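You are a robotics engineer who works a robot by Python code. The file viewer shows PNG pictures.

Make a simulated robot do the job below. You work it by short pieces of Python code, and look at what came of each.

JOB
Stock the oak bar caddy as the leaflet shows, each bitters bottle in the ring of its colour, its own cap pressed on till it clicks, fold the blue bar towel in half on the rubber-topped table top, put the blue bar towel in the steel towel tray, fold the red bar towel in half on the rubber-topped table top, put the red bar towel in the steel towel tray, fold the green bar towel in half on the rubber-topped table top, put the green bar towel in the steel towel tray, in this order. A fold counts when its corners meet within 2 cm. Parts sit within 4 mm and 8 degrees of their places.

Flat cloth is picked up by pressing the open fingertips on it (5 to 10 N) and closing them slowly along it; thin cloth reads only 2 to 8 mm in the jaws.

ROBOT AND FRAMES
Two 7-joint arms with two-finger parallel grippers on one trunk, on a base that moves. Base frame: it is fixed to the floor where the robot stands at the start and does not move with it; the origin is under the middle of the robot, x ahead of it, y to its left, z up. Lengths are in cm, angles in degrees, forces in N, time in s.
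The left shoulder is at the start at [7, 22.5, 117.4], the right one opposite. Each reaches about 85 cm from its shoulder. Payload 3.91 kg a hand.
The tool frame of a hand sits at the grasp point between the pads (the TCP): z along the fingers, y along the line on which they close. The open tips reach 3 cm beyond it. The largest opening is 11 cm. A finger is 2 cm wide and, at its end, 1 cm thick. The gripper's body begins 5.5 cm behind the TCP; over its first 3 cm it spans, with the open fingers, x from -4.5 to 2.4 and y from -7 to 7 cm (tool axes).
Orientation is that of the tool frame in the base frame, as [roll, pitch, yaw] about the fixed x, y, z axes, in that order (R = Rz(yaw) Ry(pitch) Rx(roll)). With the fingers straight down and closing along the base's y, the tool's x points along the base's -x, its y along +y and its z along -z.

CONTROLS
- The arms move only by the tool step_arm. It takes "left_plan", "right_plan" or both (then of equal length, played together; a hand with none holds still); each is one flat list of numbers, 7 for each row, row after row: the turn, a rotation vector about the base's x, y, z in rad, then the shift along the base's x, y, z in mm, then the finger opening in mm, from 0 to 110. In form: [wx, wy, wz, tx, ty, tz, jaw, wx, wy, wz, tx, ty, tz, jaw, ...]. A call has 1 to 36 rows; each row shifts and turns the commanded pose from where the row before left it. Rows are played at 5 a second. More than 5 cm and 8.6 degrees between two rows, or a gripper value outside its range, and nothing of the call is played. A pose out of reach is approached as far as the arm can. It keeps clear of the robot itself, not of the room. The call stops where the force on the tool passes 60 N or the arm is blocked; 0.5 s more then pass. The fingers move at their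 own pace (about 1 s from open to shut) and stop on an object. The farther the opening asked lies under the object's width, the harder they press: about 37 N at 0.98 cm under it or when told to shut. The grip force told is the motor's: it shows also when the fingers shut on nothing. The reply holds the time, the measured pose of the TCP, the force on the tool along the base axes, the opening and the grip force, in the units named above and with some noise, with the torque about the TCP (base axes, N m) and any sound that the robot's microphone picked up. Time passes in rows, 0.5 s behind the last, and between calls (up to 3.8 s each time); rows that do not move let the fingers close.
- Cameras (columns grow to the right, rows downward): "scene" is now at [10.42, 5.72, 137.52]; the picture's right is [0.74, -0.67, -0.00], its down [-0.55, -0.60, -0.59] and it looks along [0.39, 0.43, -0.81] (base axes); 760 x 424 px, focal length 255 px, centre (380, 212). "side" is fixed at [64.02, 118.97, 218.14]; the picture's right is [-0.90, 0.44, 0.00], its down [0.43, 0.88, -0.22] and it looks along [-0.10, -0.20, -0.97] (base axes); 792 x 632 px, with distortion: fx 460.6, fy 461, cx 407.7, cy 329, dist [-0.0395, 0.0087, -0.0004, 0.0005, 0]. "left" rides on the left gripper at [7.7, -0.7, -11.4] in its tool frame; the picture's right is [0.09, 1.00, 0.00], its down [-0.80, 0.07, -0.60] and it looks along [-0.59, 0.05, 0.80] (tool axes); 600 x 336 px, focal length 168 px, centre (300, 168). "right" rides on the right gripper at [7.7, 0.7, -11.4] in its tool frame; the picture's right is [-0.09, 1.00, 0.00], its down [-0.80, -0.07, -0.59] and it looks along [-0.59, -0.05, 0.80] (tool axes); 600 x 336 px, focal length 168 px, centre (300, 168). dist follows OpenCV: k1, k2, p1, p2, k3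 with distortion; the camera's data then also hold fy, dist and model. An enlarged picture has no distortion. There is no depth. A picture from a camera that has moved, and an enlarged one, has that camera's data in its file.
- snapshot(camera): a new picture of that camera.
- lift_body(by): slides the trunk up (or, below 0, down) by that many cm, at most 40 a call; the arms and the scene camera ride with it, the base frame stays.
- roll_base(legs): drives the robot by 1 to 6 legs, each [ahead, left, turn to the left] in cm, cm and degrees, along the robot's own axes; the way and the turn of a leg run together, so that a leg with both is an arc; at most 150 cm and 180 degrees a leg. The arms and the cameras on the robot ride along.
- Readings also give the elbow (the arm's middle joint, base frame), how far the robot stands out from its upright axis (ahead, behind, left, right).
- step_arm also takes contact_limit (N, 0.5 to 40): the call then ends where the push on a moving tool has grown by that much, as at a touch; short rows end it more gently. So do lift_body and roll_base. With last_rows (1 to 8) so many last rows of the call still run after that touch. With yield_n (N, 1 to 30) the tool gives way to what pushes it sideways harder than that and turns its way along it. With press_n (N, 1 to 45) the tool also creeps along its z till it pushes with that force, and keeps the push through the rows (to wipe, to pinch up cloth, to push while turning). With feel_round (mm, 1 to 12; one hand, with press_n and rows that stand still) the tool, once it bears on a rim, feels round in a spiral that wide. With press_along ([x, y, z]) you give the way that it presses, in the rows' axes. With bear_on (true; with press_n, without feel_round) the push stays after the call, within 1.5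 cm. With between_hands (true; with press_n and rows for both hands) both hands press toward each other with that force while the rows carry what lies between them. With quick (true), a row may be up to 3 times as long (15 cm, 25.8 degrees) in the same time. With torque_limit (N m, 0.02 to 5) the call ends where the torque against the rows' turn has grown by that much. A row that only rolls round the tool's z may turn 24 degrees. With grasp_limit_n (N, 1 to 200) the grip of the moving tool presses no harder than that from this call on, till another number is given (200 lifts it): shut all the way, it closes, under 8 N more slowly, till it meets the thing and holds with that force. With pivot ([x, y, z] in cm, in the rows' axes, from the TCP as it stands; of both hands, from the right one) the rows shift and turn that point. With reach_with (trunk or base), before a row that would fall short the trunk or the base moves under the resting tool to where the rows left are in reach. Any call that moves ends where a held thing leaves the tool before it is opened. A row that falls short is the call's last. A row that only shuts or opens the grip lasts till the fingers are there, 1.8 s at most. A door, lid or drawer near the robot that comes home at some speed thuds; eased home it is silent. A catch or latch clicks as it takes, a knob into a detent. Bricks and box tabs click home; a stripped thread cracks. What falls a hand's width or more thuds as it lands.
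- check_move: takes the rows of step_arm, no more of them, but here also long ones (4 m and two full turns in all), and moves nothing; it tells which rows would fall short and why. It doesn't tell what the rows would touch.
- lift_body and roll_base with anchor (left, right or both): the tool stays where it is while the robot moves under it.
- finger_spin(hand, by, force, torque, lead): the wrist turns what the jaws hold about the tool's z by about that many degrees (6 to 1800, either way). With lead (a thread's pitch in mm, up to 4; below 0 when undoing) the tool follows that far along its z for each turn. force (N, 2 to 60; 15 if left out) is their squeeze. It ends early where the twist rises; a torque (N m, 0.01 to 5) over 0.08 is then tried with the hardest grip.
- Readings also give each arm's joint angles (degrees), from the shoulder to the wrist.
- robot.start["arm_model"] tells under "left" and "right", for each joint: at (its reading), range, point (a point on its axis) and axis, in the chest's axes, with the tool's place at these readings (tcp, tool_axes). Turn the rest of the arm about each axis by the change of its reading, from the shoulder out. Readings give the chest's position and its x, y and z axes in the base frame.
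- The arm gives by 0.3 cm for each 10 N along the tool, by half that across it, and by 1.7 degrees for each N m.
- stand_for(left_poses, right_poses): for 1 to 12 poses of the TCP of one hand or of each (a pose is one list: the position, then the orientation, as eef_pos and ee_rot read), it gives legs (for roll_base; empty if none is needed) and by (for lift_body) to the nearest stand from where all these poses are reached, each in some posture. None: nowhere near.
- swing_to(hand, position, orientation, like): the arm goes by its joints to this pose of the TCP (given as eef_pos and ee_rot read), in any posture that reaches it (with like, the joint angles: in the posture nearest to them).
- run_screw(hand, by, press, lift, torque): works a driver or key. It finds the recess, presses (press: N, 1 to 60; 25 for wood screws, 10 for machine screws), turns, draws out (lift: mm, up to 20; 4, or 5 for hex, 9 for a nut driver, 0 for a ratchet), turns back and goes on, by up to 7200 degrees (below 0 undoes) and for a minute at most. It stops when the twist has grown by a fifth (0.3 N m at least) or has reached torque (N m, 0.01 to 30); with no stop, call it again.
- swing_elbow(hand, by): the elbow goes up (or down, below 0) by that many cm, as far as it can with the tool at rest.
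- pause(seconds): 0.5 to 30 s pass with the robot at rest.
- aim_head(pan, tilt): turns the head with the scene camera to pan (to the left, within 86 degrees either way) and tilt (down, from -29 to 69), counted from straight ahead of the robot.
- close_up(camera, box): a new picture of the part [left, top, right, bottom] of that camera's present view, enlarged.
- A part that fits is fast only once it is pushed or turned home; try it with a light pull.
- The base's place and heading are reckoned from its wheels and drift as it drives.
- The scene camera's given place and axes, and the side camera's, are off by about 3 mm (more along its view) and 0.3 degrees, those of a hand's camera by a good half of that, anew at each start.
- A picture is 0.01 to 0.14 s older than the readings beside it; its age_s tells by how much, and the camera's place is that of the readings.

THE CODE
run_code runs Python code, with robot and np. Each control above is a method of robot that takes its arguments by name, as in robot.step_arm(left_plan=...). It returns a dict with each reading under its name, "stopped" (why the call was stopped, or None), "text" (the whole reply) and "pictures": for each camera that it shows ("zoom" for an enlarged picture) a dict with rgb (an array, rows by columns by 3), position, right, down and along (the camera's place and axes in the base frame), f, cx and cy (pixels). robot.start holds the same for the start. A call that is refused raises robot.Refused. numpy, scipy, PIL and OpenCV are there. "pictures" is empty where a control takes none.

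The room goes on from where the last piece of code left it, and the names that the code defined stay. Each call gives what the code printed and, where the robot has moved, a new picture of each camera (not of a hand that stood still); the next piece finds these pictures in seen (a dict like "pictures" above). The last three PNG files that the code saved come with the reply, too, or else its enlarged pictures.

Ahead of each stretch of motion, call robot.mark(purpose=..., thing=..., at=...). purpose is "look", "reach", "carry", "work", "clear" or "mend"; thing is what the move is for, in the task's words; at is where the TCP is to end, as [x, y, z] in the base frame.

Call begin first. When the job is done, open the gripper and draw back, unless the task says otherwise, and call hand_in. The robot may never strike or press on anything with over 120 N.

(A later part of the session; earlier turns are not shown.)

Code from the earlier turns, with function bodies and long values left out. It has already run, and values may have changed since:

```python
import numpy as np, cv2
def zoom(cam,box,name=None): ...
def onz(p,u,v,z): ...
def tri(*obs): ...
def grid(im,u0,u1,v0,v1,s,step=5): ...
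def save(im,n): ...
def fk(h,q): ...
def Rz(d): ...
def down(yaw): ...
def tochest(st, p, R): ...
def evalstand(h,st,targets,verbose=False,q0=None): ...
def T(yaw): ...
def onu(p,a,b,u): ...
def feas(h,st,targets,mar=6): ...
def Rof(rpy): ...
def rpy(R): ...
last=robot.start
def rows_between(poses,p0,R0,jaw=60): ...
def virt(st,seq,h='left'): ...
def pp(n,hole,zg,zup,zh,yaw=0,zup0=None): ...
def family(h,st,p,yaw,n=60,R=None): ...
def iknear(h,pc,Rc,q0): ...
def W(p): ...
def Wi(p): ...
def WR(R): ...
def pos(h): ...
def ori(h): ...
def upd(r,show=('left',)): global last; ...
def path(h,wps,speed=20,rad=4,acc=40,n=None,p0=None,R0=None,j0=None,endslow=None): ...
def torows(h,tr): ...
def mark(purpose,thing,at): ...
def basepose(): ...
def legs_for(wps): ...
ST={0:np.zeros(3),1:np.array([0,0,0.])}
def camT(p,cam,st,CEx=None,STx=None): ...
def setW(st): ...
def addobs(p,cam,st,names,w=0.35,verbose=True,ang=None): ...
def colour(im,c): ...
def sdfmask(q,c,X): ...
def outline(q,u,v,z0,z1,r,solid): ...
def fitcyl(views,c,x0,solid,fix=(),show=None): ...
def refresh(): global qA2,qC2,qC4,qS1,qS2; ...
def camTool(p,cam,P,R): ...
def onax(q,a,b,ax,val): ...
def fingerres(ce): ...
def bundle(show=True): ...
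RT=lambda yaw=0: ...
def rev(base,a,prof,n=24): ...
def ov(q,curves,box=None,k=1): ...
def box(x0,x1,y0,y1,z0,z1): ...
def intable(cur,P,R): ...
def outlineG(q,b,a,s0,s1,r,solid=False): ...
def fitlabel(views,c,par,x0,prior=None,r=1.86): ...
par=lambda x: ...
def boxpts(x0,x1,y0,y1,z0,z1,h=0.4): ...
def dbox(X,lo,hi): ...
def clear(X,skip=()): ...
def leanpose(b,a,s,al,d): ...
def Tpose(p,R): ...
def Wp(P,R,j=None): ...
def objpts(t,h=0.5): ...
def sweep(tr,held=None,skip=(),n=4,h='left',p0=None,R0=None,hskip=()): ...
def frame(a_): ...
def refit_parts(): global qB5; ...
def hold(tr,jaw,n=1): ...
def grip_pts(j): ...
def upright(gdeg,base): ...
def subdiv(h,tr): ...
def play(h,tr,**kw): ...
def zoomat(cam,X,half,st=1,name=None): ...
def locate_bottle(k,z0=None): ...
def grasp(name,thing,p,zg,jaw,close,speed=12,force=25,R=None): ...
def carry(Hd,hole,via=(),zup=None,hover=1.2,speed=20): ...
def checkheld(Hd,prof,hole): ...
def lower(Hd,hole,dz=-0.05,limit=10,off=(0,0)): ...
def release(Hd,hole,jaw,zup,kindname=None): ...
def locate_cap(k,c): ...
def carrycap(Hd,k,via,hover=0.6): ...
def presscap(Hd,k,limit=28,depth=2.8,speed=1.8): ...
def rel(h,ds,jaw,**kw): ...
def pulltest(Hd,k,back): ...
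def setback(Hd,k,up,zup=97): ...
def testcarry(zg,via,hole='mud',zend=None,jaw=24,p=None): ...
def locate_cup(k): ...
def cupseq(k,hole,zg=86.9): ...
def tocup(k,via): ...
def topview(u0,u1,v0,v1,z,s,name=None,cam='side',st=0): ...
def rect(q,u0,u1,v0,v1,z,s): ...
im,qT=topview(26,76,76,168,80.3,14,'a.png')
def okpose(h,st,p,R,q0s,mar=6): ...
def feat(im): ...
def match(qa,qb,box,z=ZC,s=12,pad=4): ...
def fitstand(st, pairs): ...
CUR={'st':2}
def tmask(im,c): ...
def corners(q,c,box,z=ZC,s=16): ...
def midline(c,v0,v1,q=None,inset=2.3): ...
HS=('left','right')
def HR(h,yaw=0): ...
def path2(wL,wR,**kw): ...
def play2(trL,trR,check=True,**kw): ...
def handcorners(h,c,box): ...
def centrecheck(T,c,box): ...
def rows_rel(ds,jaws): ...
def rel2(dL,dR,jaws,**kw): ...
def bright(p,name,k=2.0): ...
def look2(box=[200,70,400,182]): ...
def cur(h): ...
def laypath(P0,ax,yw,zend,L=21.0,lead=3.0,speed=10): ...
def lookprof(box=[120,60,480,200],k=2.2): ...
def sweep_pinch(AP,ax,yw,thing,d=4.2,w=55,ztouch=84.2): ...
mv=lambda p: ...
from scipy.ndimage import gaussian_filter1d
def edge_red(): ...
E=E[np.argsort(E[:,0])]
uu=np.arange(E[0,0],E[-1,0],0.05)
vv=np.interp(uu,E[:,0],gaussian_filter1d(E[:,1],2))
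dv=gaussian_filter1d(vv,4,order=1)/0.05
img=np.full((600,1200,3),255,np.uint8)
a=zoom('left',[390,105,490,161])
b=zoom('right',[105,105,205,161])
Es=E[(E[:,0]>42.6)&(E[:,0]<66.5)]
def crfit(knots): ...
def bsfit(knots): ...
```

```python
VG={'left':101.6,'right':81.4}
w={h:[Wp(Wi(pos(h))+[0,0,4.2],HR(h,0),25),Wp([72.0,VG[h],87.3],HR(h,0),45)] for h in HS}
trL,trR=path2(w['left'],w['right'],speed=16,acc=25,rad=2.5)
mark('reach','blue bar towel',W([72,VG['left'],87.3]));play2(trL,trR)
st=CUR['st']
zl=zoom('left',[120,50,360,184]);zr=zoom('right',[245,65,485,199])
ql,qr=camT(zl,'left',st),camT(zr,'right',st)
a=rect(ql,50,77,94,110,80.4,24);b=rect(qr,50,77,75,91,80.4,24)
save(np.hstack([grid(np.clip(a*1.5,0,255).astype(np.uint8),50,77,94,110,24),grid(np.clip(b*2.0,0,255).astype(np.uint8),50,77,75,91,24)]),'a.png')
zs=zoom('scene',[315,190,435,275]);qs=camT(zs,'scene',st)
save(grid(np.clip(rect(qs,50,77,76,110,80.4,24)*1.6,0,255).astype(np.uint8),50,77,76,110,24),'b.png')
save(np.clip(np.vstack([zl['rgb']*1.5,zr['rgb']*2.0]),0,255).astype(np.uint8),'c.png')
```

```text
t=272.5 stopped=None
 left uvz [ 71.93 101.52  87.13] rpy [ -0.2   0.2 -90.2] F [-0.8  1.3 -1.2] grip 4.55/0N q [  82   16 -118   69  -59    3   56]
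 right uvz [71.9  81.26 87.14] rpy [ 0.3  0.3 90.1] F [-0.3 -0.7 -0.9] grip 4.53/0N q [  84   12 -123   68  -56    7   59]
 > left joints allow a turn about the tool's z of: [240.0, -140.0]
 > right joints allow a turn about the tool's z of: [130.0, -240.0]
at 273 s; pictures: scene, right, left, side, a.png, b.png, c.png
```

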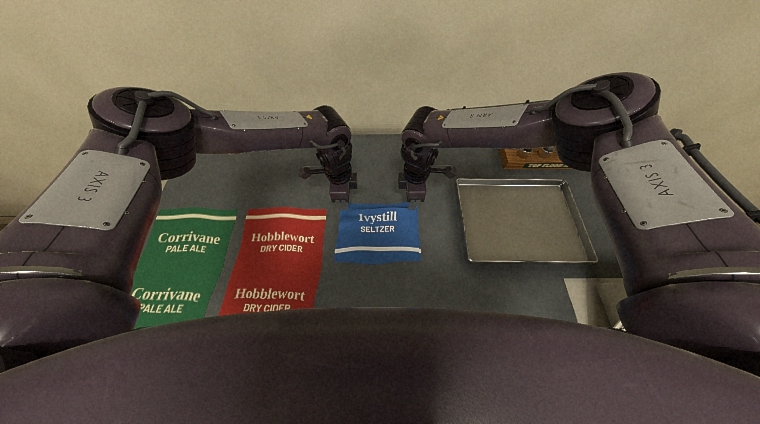

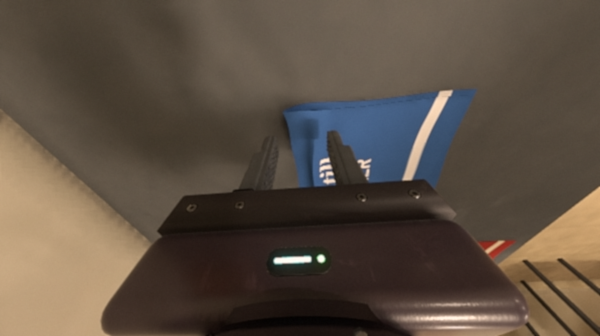

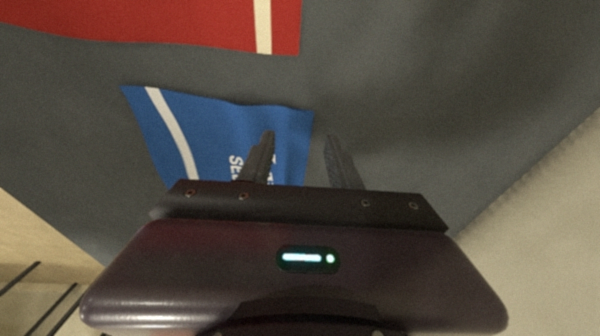

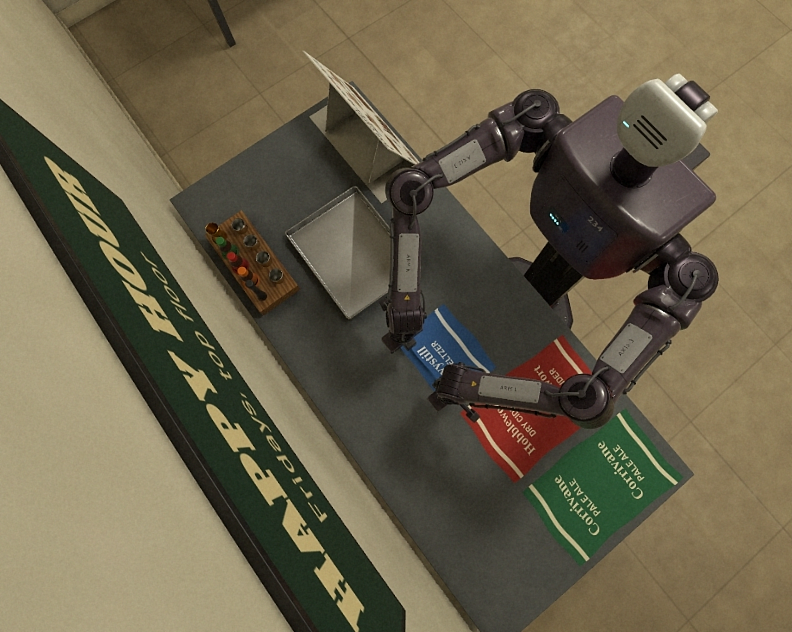

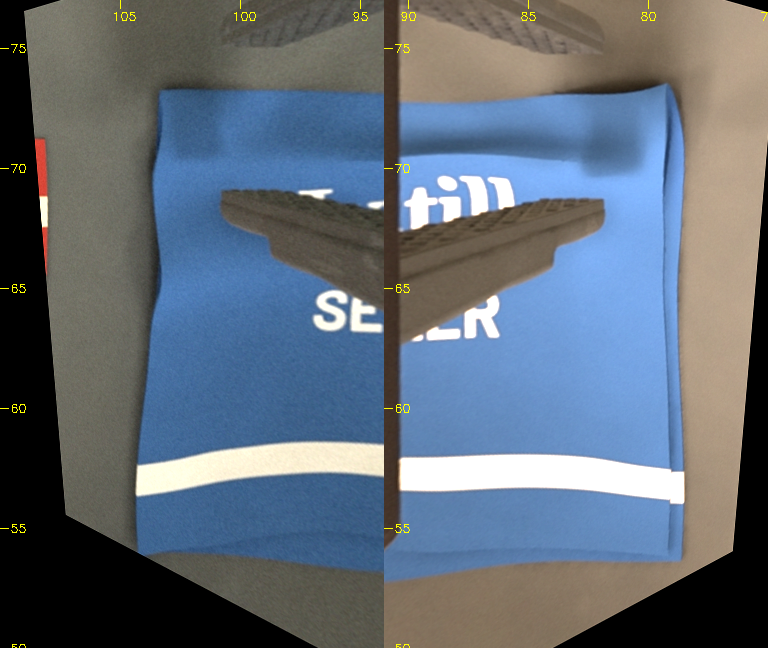

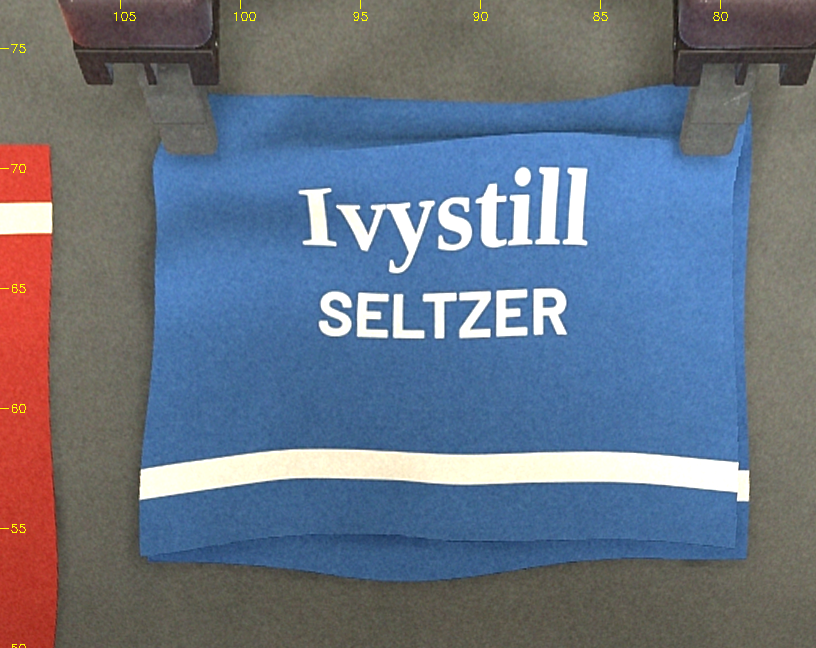

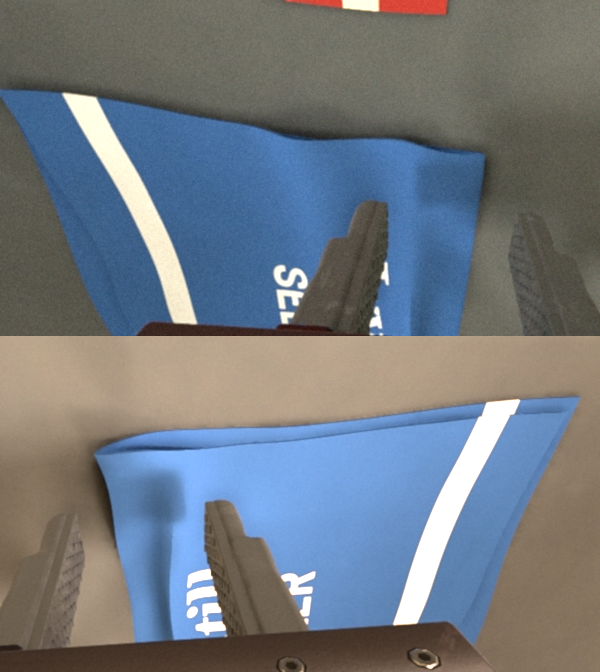

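```python
AX=np.array([1.,0,0])
trL,trR=path2(*[[Wp([72.55,VG[h],83.8],HR(h,0),45)] for h in HS],speed=8,acc=20,rad=2)
mark('reach','blue bar towel',W([72.55,VG['left'],83.3]));play2(trL,trR)
mark('work','blue bar towel',W([71.2,VG['left'],83.3]))
ds=[np.zeros(3)]*3+[-AX*0.35]*4
r=rel2(ds,ds,[45]*7,press_n=5)
lookprof([220,90,400,191],k=2.0)
```

```text
t=273.8 stopped=None
 left uvz [ 72.52 101.63  83.74] rpy [ -0.4  -0.4 -89.7] F [-0.3 -0.4 -1.4] grip 4.55/0N q [  77   13 -119   61  -56    4   53]
 right uvz [72.64 81.39 83.81] rpy [ 0.3  0.3 90.1] F [-0.8 -1.7 -0.3] grip 4.53/0N q [  80    8 -126   60  -52    9   57]
 > left joints allow a turn about the tool's z of: [240.0, -270.0]
 > right joints allow a turn about the tool's z of: [270.0, -240.0]
t=275.7 stopped=None
 left uvz [ 71.4  101.61  83.24] rpy [ -0.1  -0.3 -89.7] F [ 1.2 -1.3  4.1] grip 4.51/0N q [  76   14 -119   64  -55    2   54]
 right uvz [71.41 81.44 83.25] rpy [ 0.3  0.3 90. ] F [ 2.7 -1.4  3.7] grip 4.51/0N q [  80    9 -126   62  -52    7   58]
 > left joints allow a turn about the tool's z of: [240.0, -280.0]
 > right joints allow a turn about the tool's z of: [270.0, -240.0]
at 276 s; pictures: scene, right, left, side, a.png
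```

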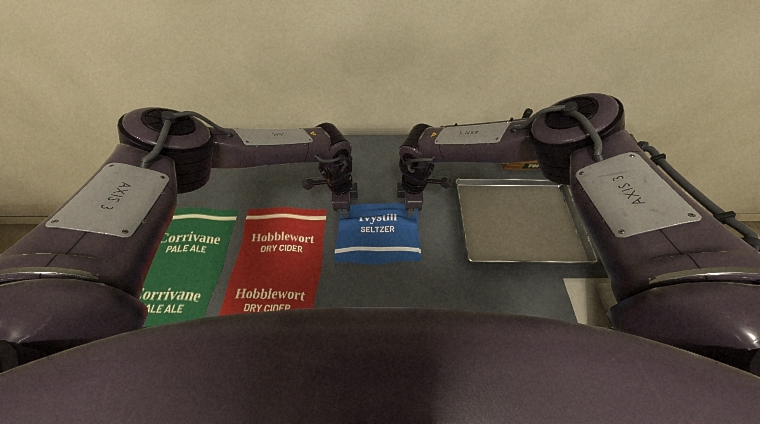

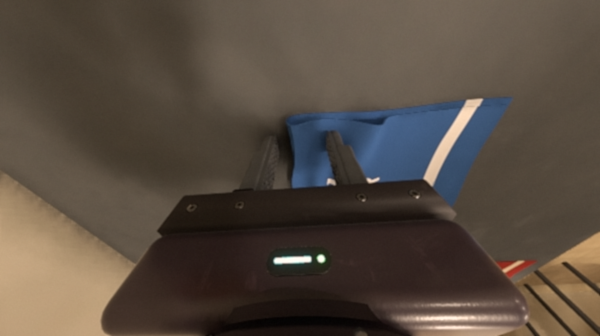

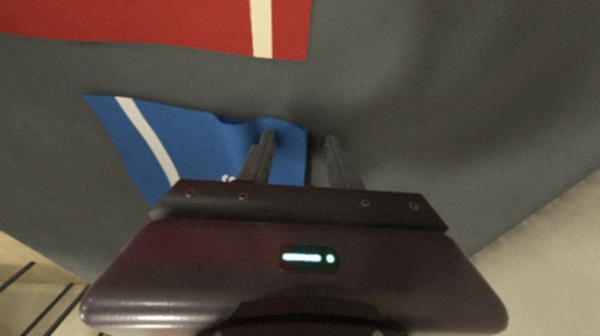

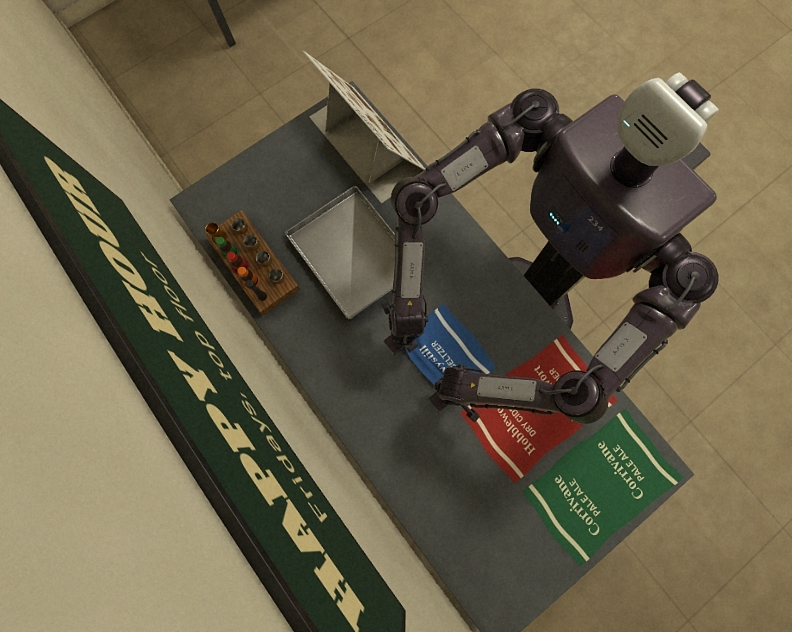

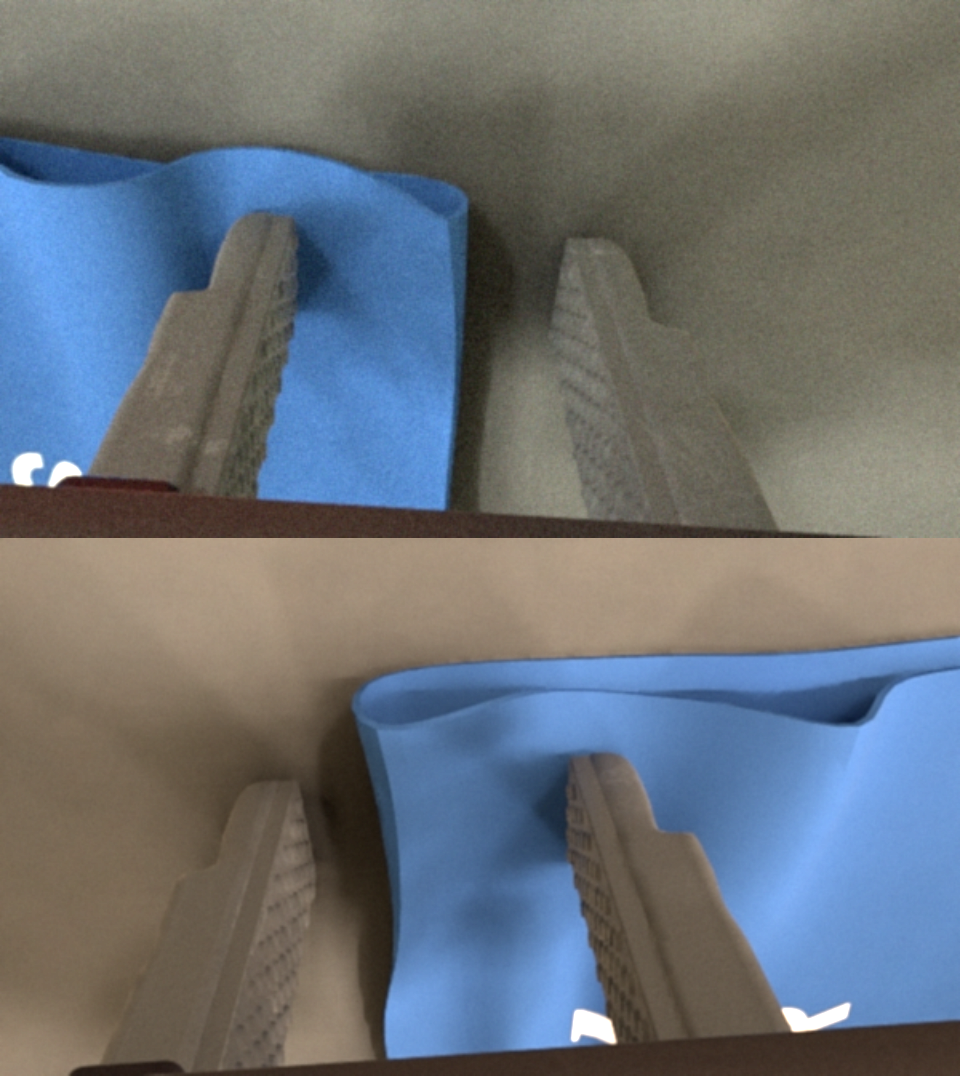

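```python
mark('work','blue bar towel',W([70.4,VG['left'],83.3]))
jaws=[39,33,27,21,17,17,0,0];ds=[-AX*x for x in (0.1,0.3,0.3,0.3,0.3,0.1,0,-0.3)]
r=rel2(ds,ds,jaws,press_n=5,grasp_limit_n=30)
lookprof([220,90,400,191],k=2.0)
```

```text
t=278.4 stopped=None
 left uvz [ 70.13 101.62  83.48] rpy [  0.2  -0.3 -90. ] F [1.2 0.3 6. ] grip 0.22/37N q [  77   16 -118   68  -55   -1   55]
 right uvz [70.41 81.63 83.8 ] rpy [-0.6 -0.2 90. ] F [1.7 1.  9.1] grip 0.22/37N q [  80   12 -125   67  -52    4   60]
 > left joints allow a turn about the tool's z of: [240.0, -280.0]
 > right joints allow a turn about the tool's z of: [270.0, -240.0]
at 278 s; pictures: scene, right, left, side, a.png
```

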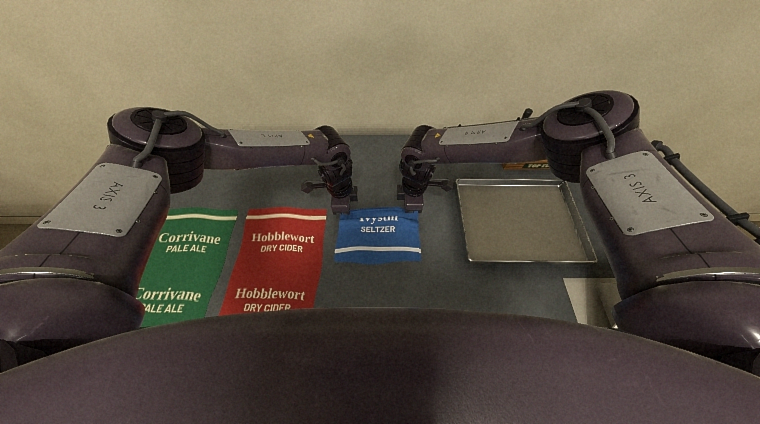

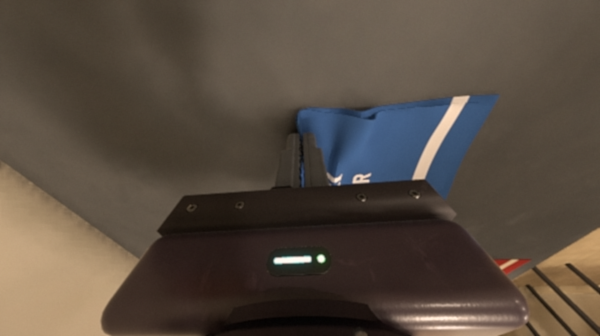

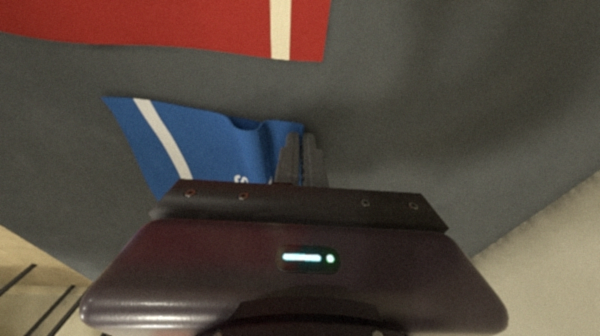

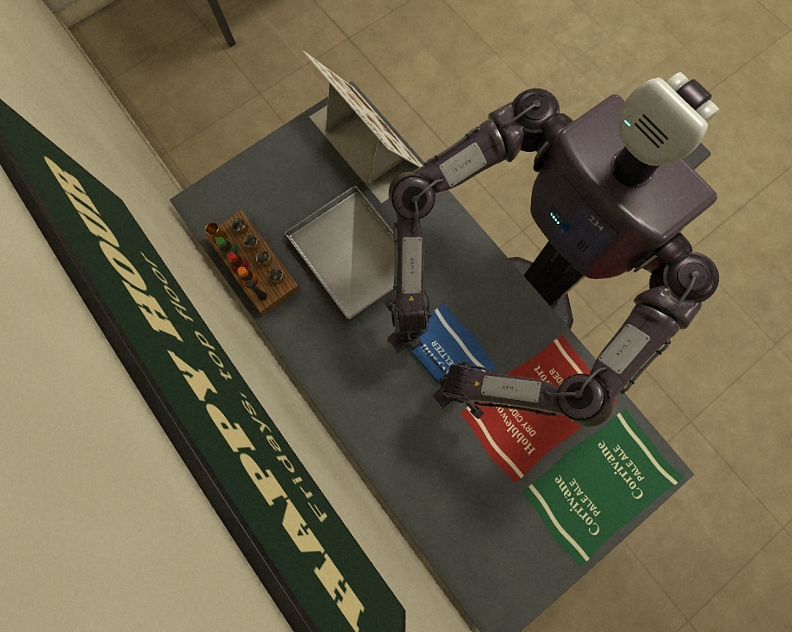

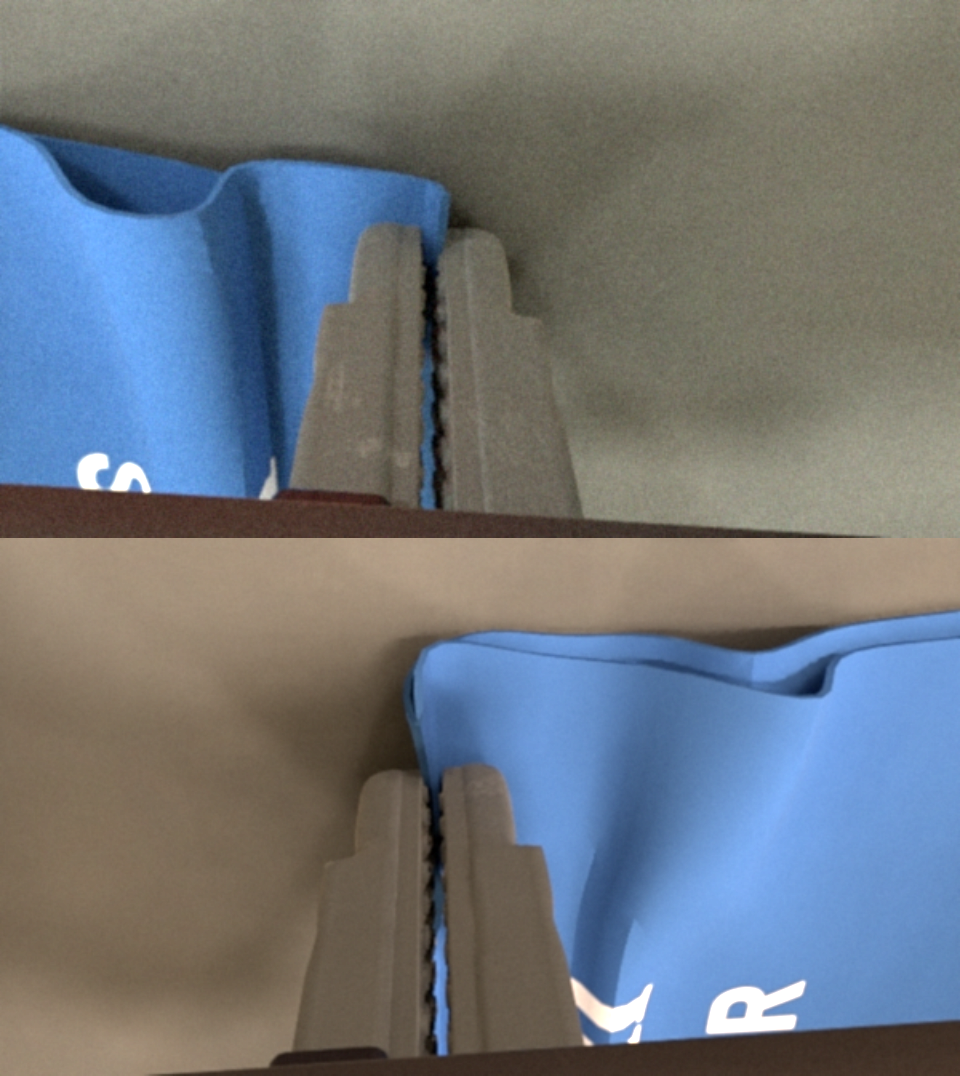

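```python
print([k for k in last.keys()])
for h in HS: print(h,'elbow',Wi(last[h+'_elbow']))
P0={h:Wi(pos(h)) for h in HS}
w={h:[Wp([69.3,VG[h],88.5],HR(h,0),0),Wp([63.5,VG[h],97.5],HR(h,0),0),Wp([57,VG[h],103.5],HR(h,0),0),Wp([56,VG[h],107],HR(h,0),0)] for h in HS}
trL,trR=path2(w['left'],w['right'],speed=12,acc=16,rad=3)
mark('carry','blue bar towel',W([56,VG['left'],107]));play2(trL,trR)
for h in HS: print(h,'elbow',Wi(last[h+'_elbow']))
print(last['text'])
lookprof([160,60,440,217],k=2.0)
z=zoom('scene',[300,170,460,300],'b.png')
```

```text
['stopped', 'text', 'time', 'left_eef_pos', 'left_ee_rot', 'left_wrist_force', 'left_ft_torque', 'left_grip_width', 'left_grasp_force', 'left_joint angles', 'left_elbow', 'right_eef_pos', 'right_ee_rot', 'right_wrist_force', 'right_ft_torque', 'right_grip_width', 'right_grasp_force', 'right_joint angles', 'right_elbow', 'trunk travel left (down, up)', 'robot x, y, heading', 'stands out', 'chest position', 'chest axes', 'head pan, tilt', 'pictures', 'arm_model', "left joints allow a turn about the tool's z of", 'left_mean force', 'right_mean force', 'stopped in row 10 (left hand)', 'heard', 'stopped in row 11 (left hand)', "right joints allow a turn about the tool's z of", 'stopped in row 7 (right hand)']
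left elbow [ 54.65 120.04 126.2 ]
right elbow [ 55.01  63.89 127.7 ]
t=282.1 stopped=None
 left uvz [ 55.95 101.62 106.67] rpy [ -0.4   0.2 -89.9] F [-0.3 -1.6  1.1] grip 0.22/37N q [ 110   34 -113  125  -72    8   89]
 right uvz [ 55.75  81.26 106.6 ] rpy [ 0.6  0.2 90. ] F [-1.3  0.5 -1.2] grip 0.20/37N q [ 110   31 -112  124  -71    8   90]
 > left joints allow a turn about the tool's z of: [270.0, -80.0]
 > right joints allow a turn about the tool's z of: [80.0, -270.0]
left elbow [ 51.07 128.45 142.  ]
right elbow [ 51.09  54.35 142.1 ]
time: 282.1
left_eef_pos: [30.01, 112.94, 106.67]
left_ee_rot: [-179.6, -0.2, 104.1]
left_wrist_force: [0.1, -1.6, 1.1]
left_ft_torque: [-0.09, 0.1, -0.06]
left_grip_width: 0.22
left_grasp_force: 37.2
left_joint angles: [110.3, 33.7, -112.8, 124.6, -71.6, 7.7, 89.3]
left_elbow: [18.8, 137.8, 142.0]
right_eef_pos: [34.73, 93.13, 106.6]
right_ee_rot: [179.4, -0.2, -76.0]
right_wrist_force: [-1.4, 0.2, -1.2]
right_ft_torque: [0.16, -0.14, -0.17]
right_grip_width: 0.2
right_grasp_force: 36.7
right_joint angles: [110.0, 31.1, -112.4, 123.5, -71.1, 8.2, 89.8]
right_elbow: [36.7, 65.9, 142.1]
left joints allow a turn about the tool's z of: [270.0, -80.0]
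right joints allow a turn about the tool's z of: [80.0, -270.0]
trunk travel left (down, up): [-83.3, 10.7]
robot x, y, heading: [-3.18, 93.47, 13.4]
stands out: [42.0, 26.0, 45.0, 44.0]
chest position: [-2.66, 93.94, 133.74]
chest axes: [[0.9723, 0.2338, -0.004], [-0.2338, 0.9723, -0.0002], [0.0038, 0.0011, 1.0]]
head pan, tilt: [0.1, 62.0]
at 284 s; pictures: scene, right, left, side, a.png, b.png
```

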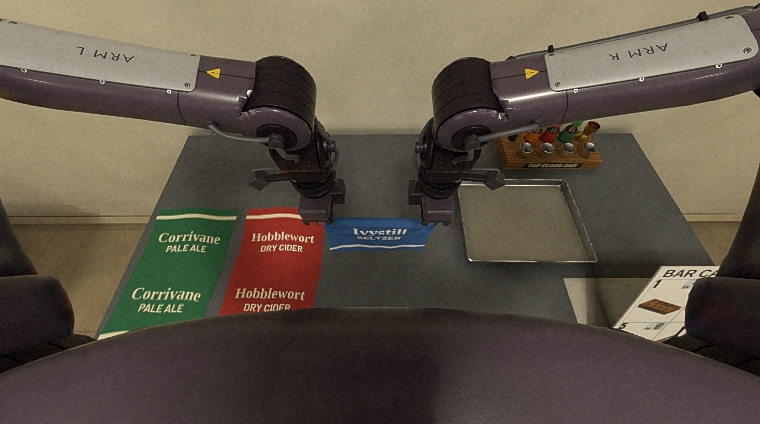

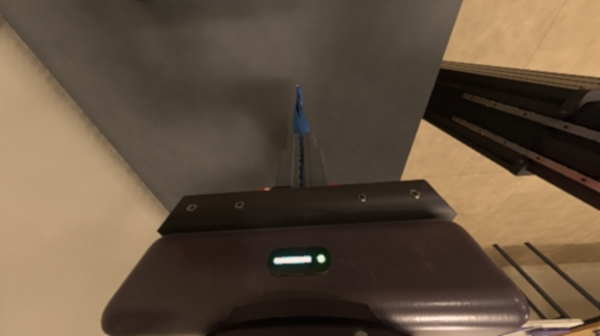

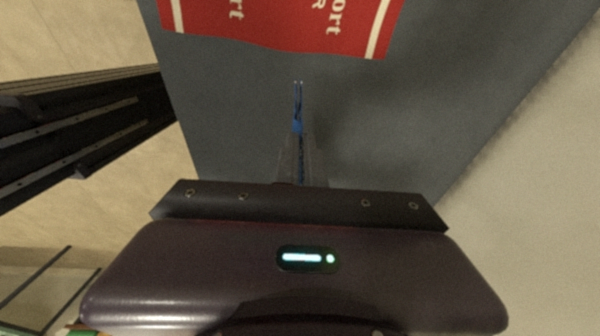

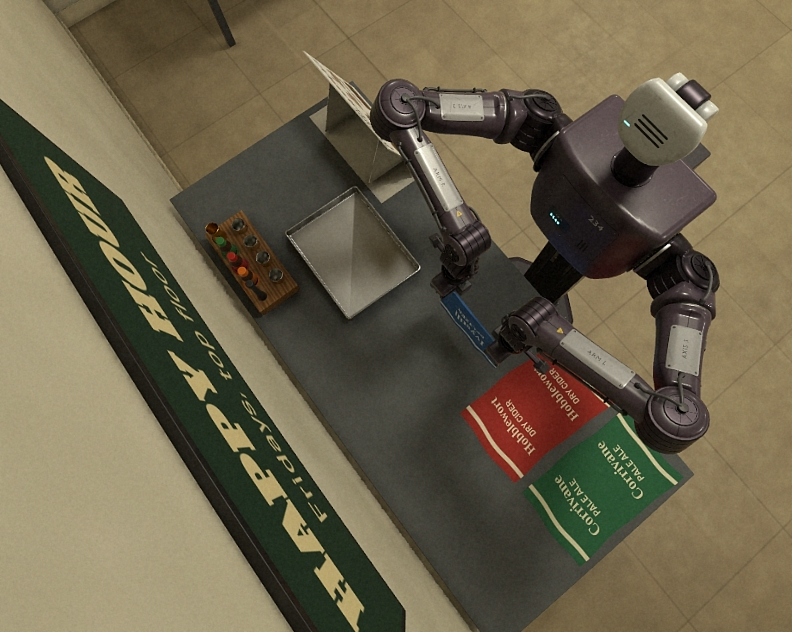

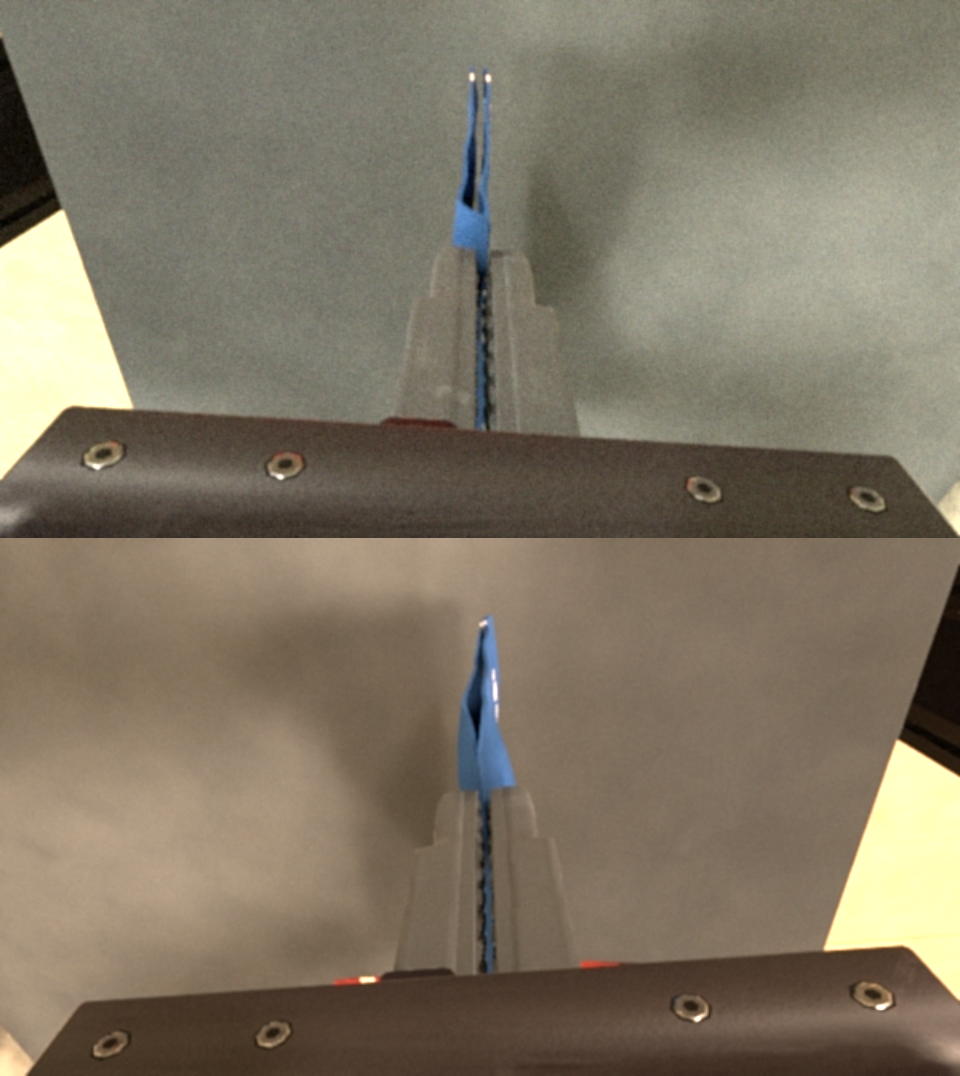

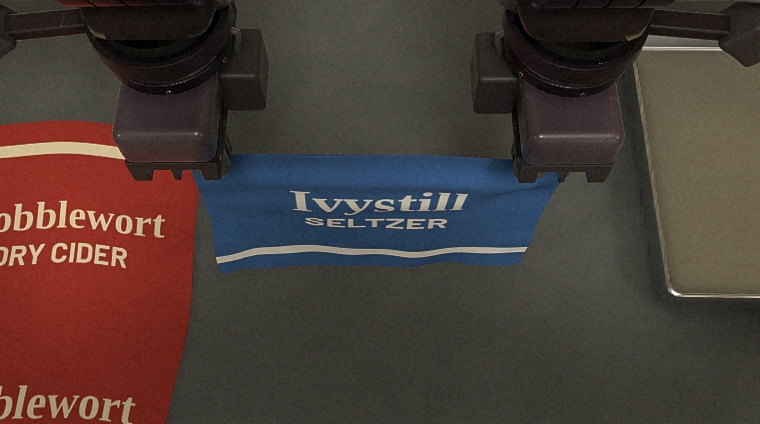

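```python
im,qTray=topview(46,86,24,72,82.6,18,'a.png')
zs=zoom('scene',[320,205,440,272]);save(np.clip(zs['rgb']*1.8,0,255).astype(np.uint8),'b.png')
zd=zoom('side',[420,275,540,375]);save(np.clip(zd['rgb']*1.8,0,255).astype(np.uint8),'c.png')
print(basepose())
```

```text
(np.float64(19.043971770853744), np.float64(90.73272690985497), np.float64(-0.5627652376113677))
at 284 s; pictures: a.png, b.png, c.png
```

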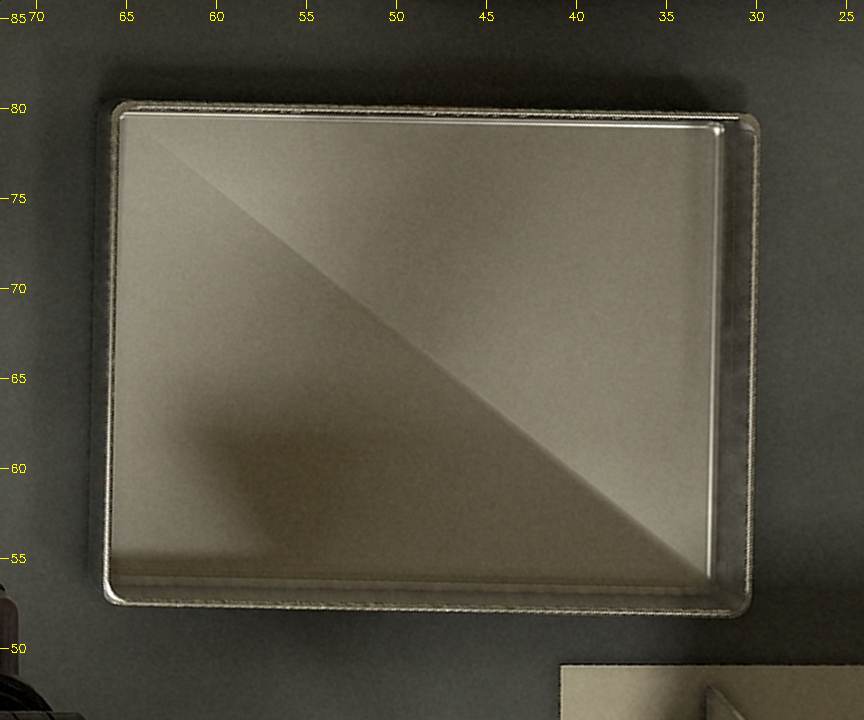

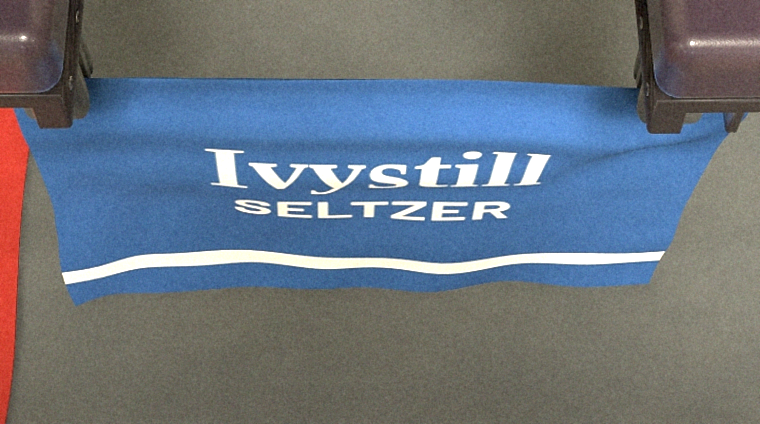

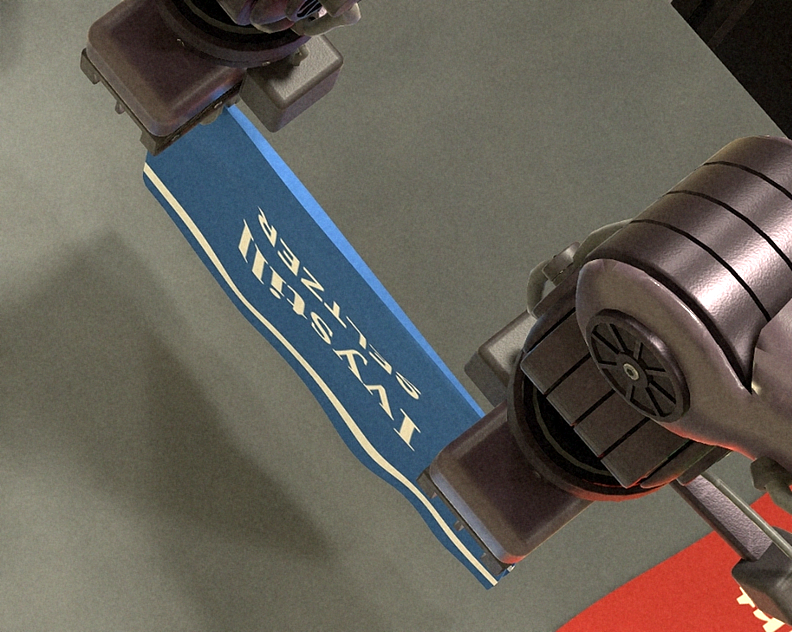

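```python
qs=camT(zs,'scene',CUR['st']);qd=camT(zd,'side',0)
print(tri((qs,77,305),(qd,490,590)),tri((qs,650,284),(qd,143,181)))
TRC=np.array([66.05,48.05]);TRY=-1.3
u,v,ph=basepose();hc=(Wi(pos('left'))+Wi(pos('right')))/2
L=legs_for([(u,v+48.2-hc[1],ph)]);print(L)
mark('carry','blue bar towel',W([56,58.3,106.7]))
r=robot.roll_base(legs=L);upd(r,HS);print(basepose())
```

```text
(array([ 55.04, 104.37,  83.66]), [0.1, 0.1]) (array([55.59, 79.06, 84.51]), [0.15, 0.15])
[[0.42, -43.24, 0.0]]
t=286.6 stopped=None
 left uvz [ 56.1   59.38 106.69] rpy [ -0.4   0.1 -89.4] F [-1.  -0.7 -0.9] grip 0.22/37N q [ 110   34 -113  125  -72    8   89]
 right uvz [ 56.05  39.03 106.57] rpy [ 0.6  0.3 90.6] F [-0.5 -0.1 -0.2] grip 0.20/37N q [ 110   31 -112  124  -71    8   90]
(np.float64(19.20743836241831), np.float64(48.371629442090494), np.float64(0.3372347623886327))
at 287 s; pictures: scene, right, left, side
```

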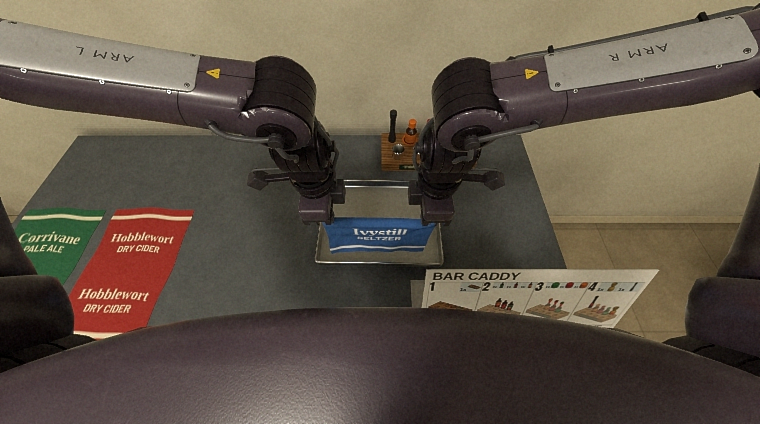

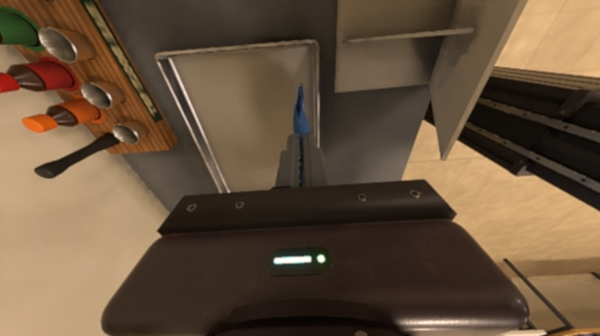

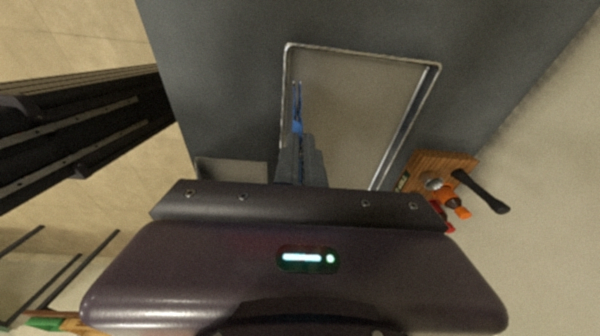

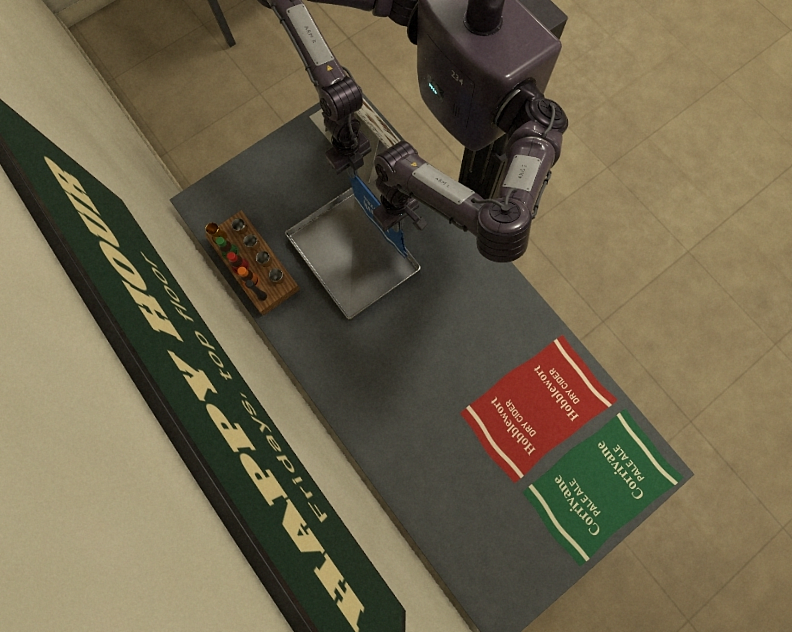

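```python
ST[3]=ST[2].copy();CUR['st']=3;setW(3)
zl=zoom('left',[240,20,480,154]);zr=zoom('right',[130,20,370,154])
ql,qr=camT(zl,'left',3),camT(zr,'right',3)
a=rect(ql,48,84,54,72,82.6,22);b=rect(qr,48,84,26,44,82.6,22)
save(np.hstack([grid(np.clip(a*1.8,0,255).astype(np.uint8),48,84,54,72,22),grid(np.clip(b*2.0,0,255).astype(np.uint8),48,84,26,44,22)]),'a.png')
qs=camT(zoom('scene',[60,190,260,340]),'scene',3)
for bx in [(58,70,110,132),(34,46,110,132),(58,70,139,152)]: print(bx,match(qT,qs,bx))
```

```text
(58, 70, 110, 132) (array([-0.37,  0.15]), 0.9674915075302124)
(34, 46, 110, 132) (array([-0.35,  0.06]), 0.7905120253562927)
(58, 70, 139, 152) (array([-0.52,  0.11]), 0.9741668701171875)
at 287 s; pictures: a.png
```

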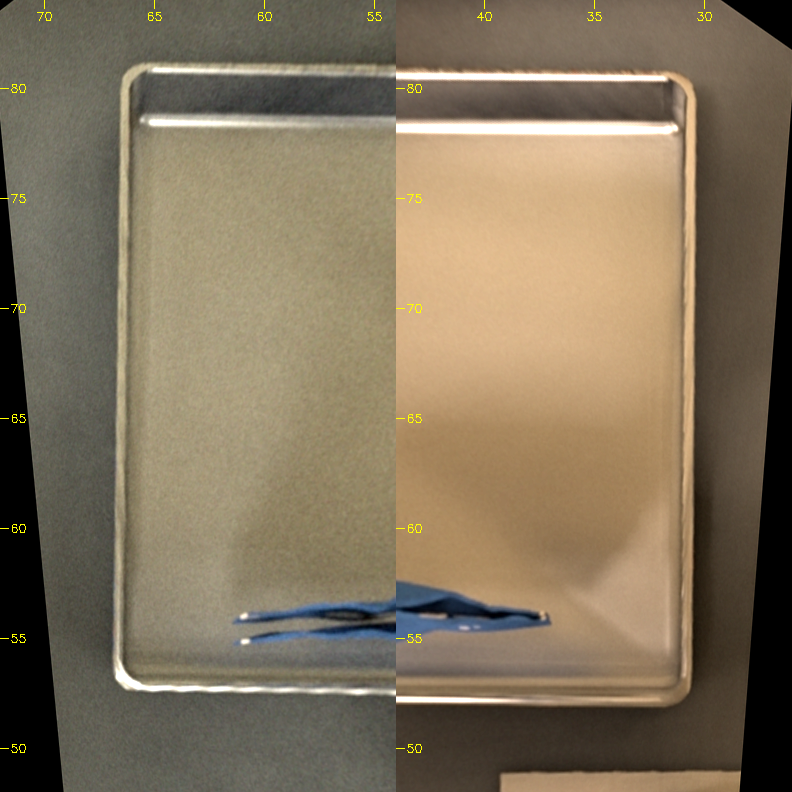

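```python
TRAYC=[(80.4,65.8),(79.6,29.8),(51.7,30.3),(52.5,66.3)]
fitstand(3,list(zip(TRAYC,[(81.1,66.55),(80.7,30.4),(51.9,30.6),(52.6,66.85)])))
def traypath(dz=0.0,u0=55.6,vc=48.05,L=19.6,hang=22.5):
    ax=Rz(TRY)@np.array([1.,0,0]);n=Rz(TRY)@np.array([0,1.,0]);half=np.linalg.norm((pos('left')-pos('right'))[:2])/2
    zt=80.4+dz+hang;H=zt-(84.8+dz)
    pts=[(0.2,zt+1.4),(1.8,zt-0.3),(6,zt-0.2*H),(12.2,zt-0.55*H),(L-2.2,zt-0.87*H),(L,zt-H)]
    w={h:[Wp(np.array([u0,vc+(66.05-u0)*0.023,z])+n*half*(1 if h=='left' else -1)+ax*d,HR(h,TRY),0) for d,z in pts] for h in HS}
    return path2(w['left'],w['right'],speed=10,acc=14,rad=2.5)
print([Wi(pos(h)) for h in HS])
trL,trR=traypath();print(len(trL),Wi(trL[-1][0]),Wi(trR[-1][0]))
mark('carry','blue bar towel',trL[-1][0]);play2(trL,trR)
for h in HS: print(h,'elbow',Wi(last[h+'_elbow']))
lookprof([100,40,500,240],k=1.8)
```

```text
stand 3 [-0.48 -4.81 -2.71] residuals [0.33 0.44 0.48 0.3 ]
[array([ 55.66,  58.92, 106.69]), array([ 55.45,  38.56, 106.57])]
19 [75.43 58.02 84.8 ] [74.96 37.67 84.8 ]
t=292.1 stopped=None
 left uvz [75.43 57.82 84.86] rpy [  0.    0.1 -91.4] F [-0.9 -0.6 -1.1] grip 0.22/37N q [  81    6 -127   53  -53   14   54]
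 right uvz [75.   37.47 84.73] rpy [ 0.  -0.4 88.5] F [-0.8  0.8 -0.5] grip 0.20/37N q [  80    8 -125   54  -54   12   54]
 > left joints allow a turn about the tool's z of: [240.0, -270.0]
 > right joints allow a turn about the tool's z of: [270.0, -240.0]
left elbow [ 55.44  71.89 127.7 ]
right elbow [ 54.95  22.97 127.3 ]
at 292 s; pictures: scene, right, left, side, a.png
```

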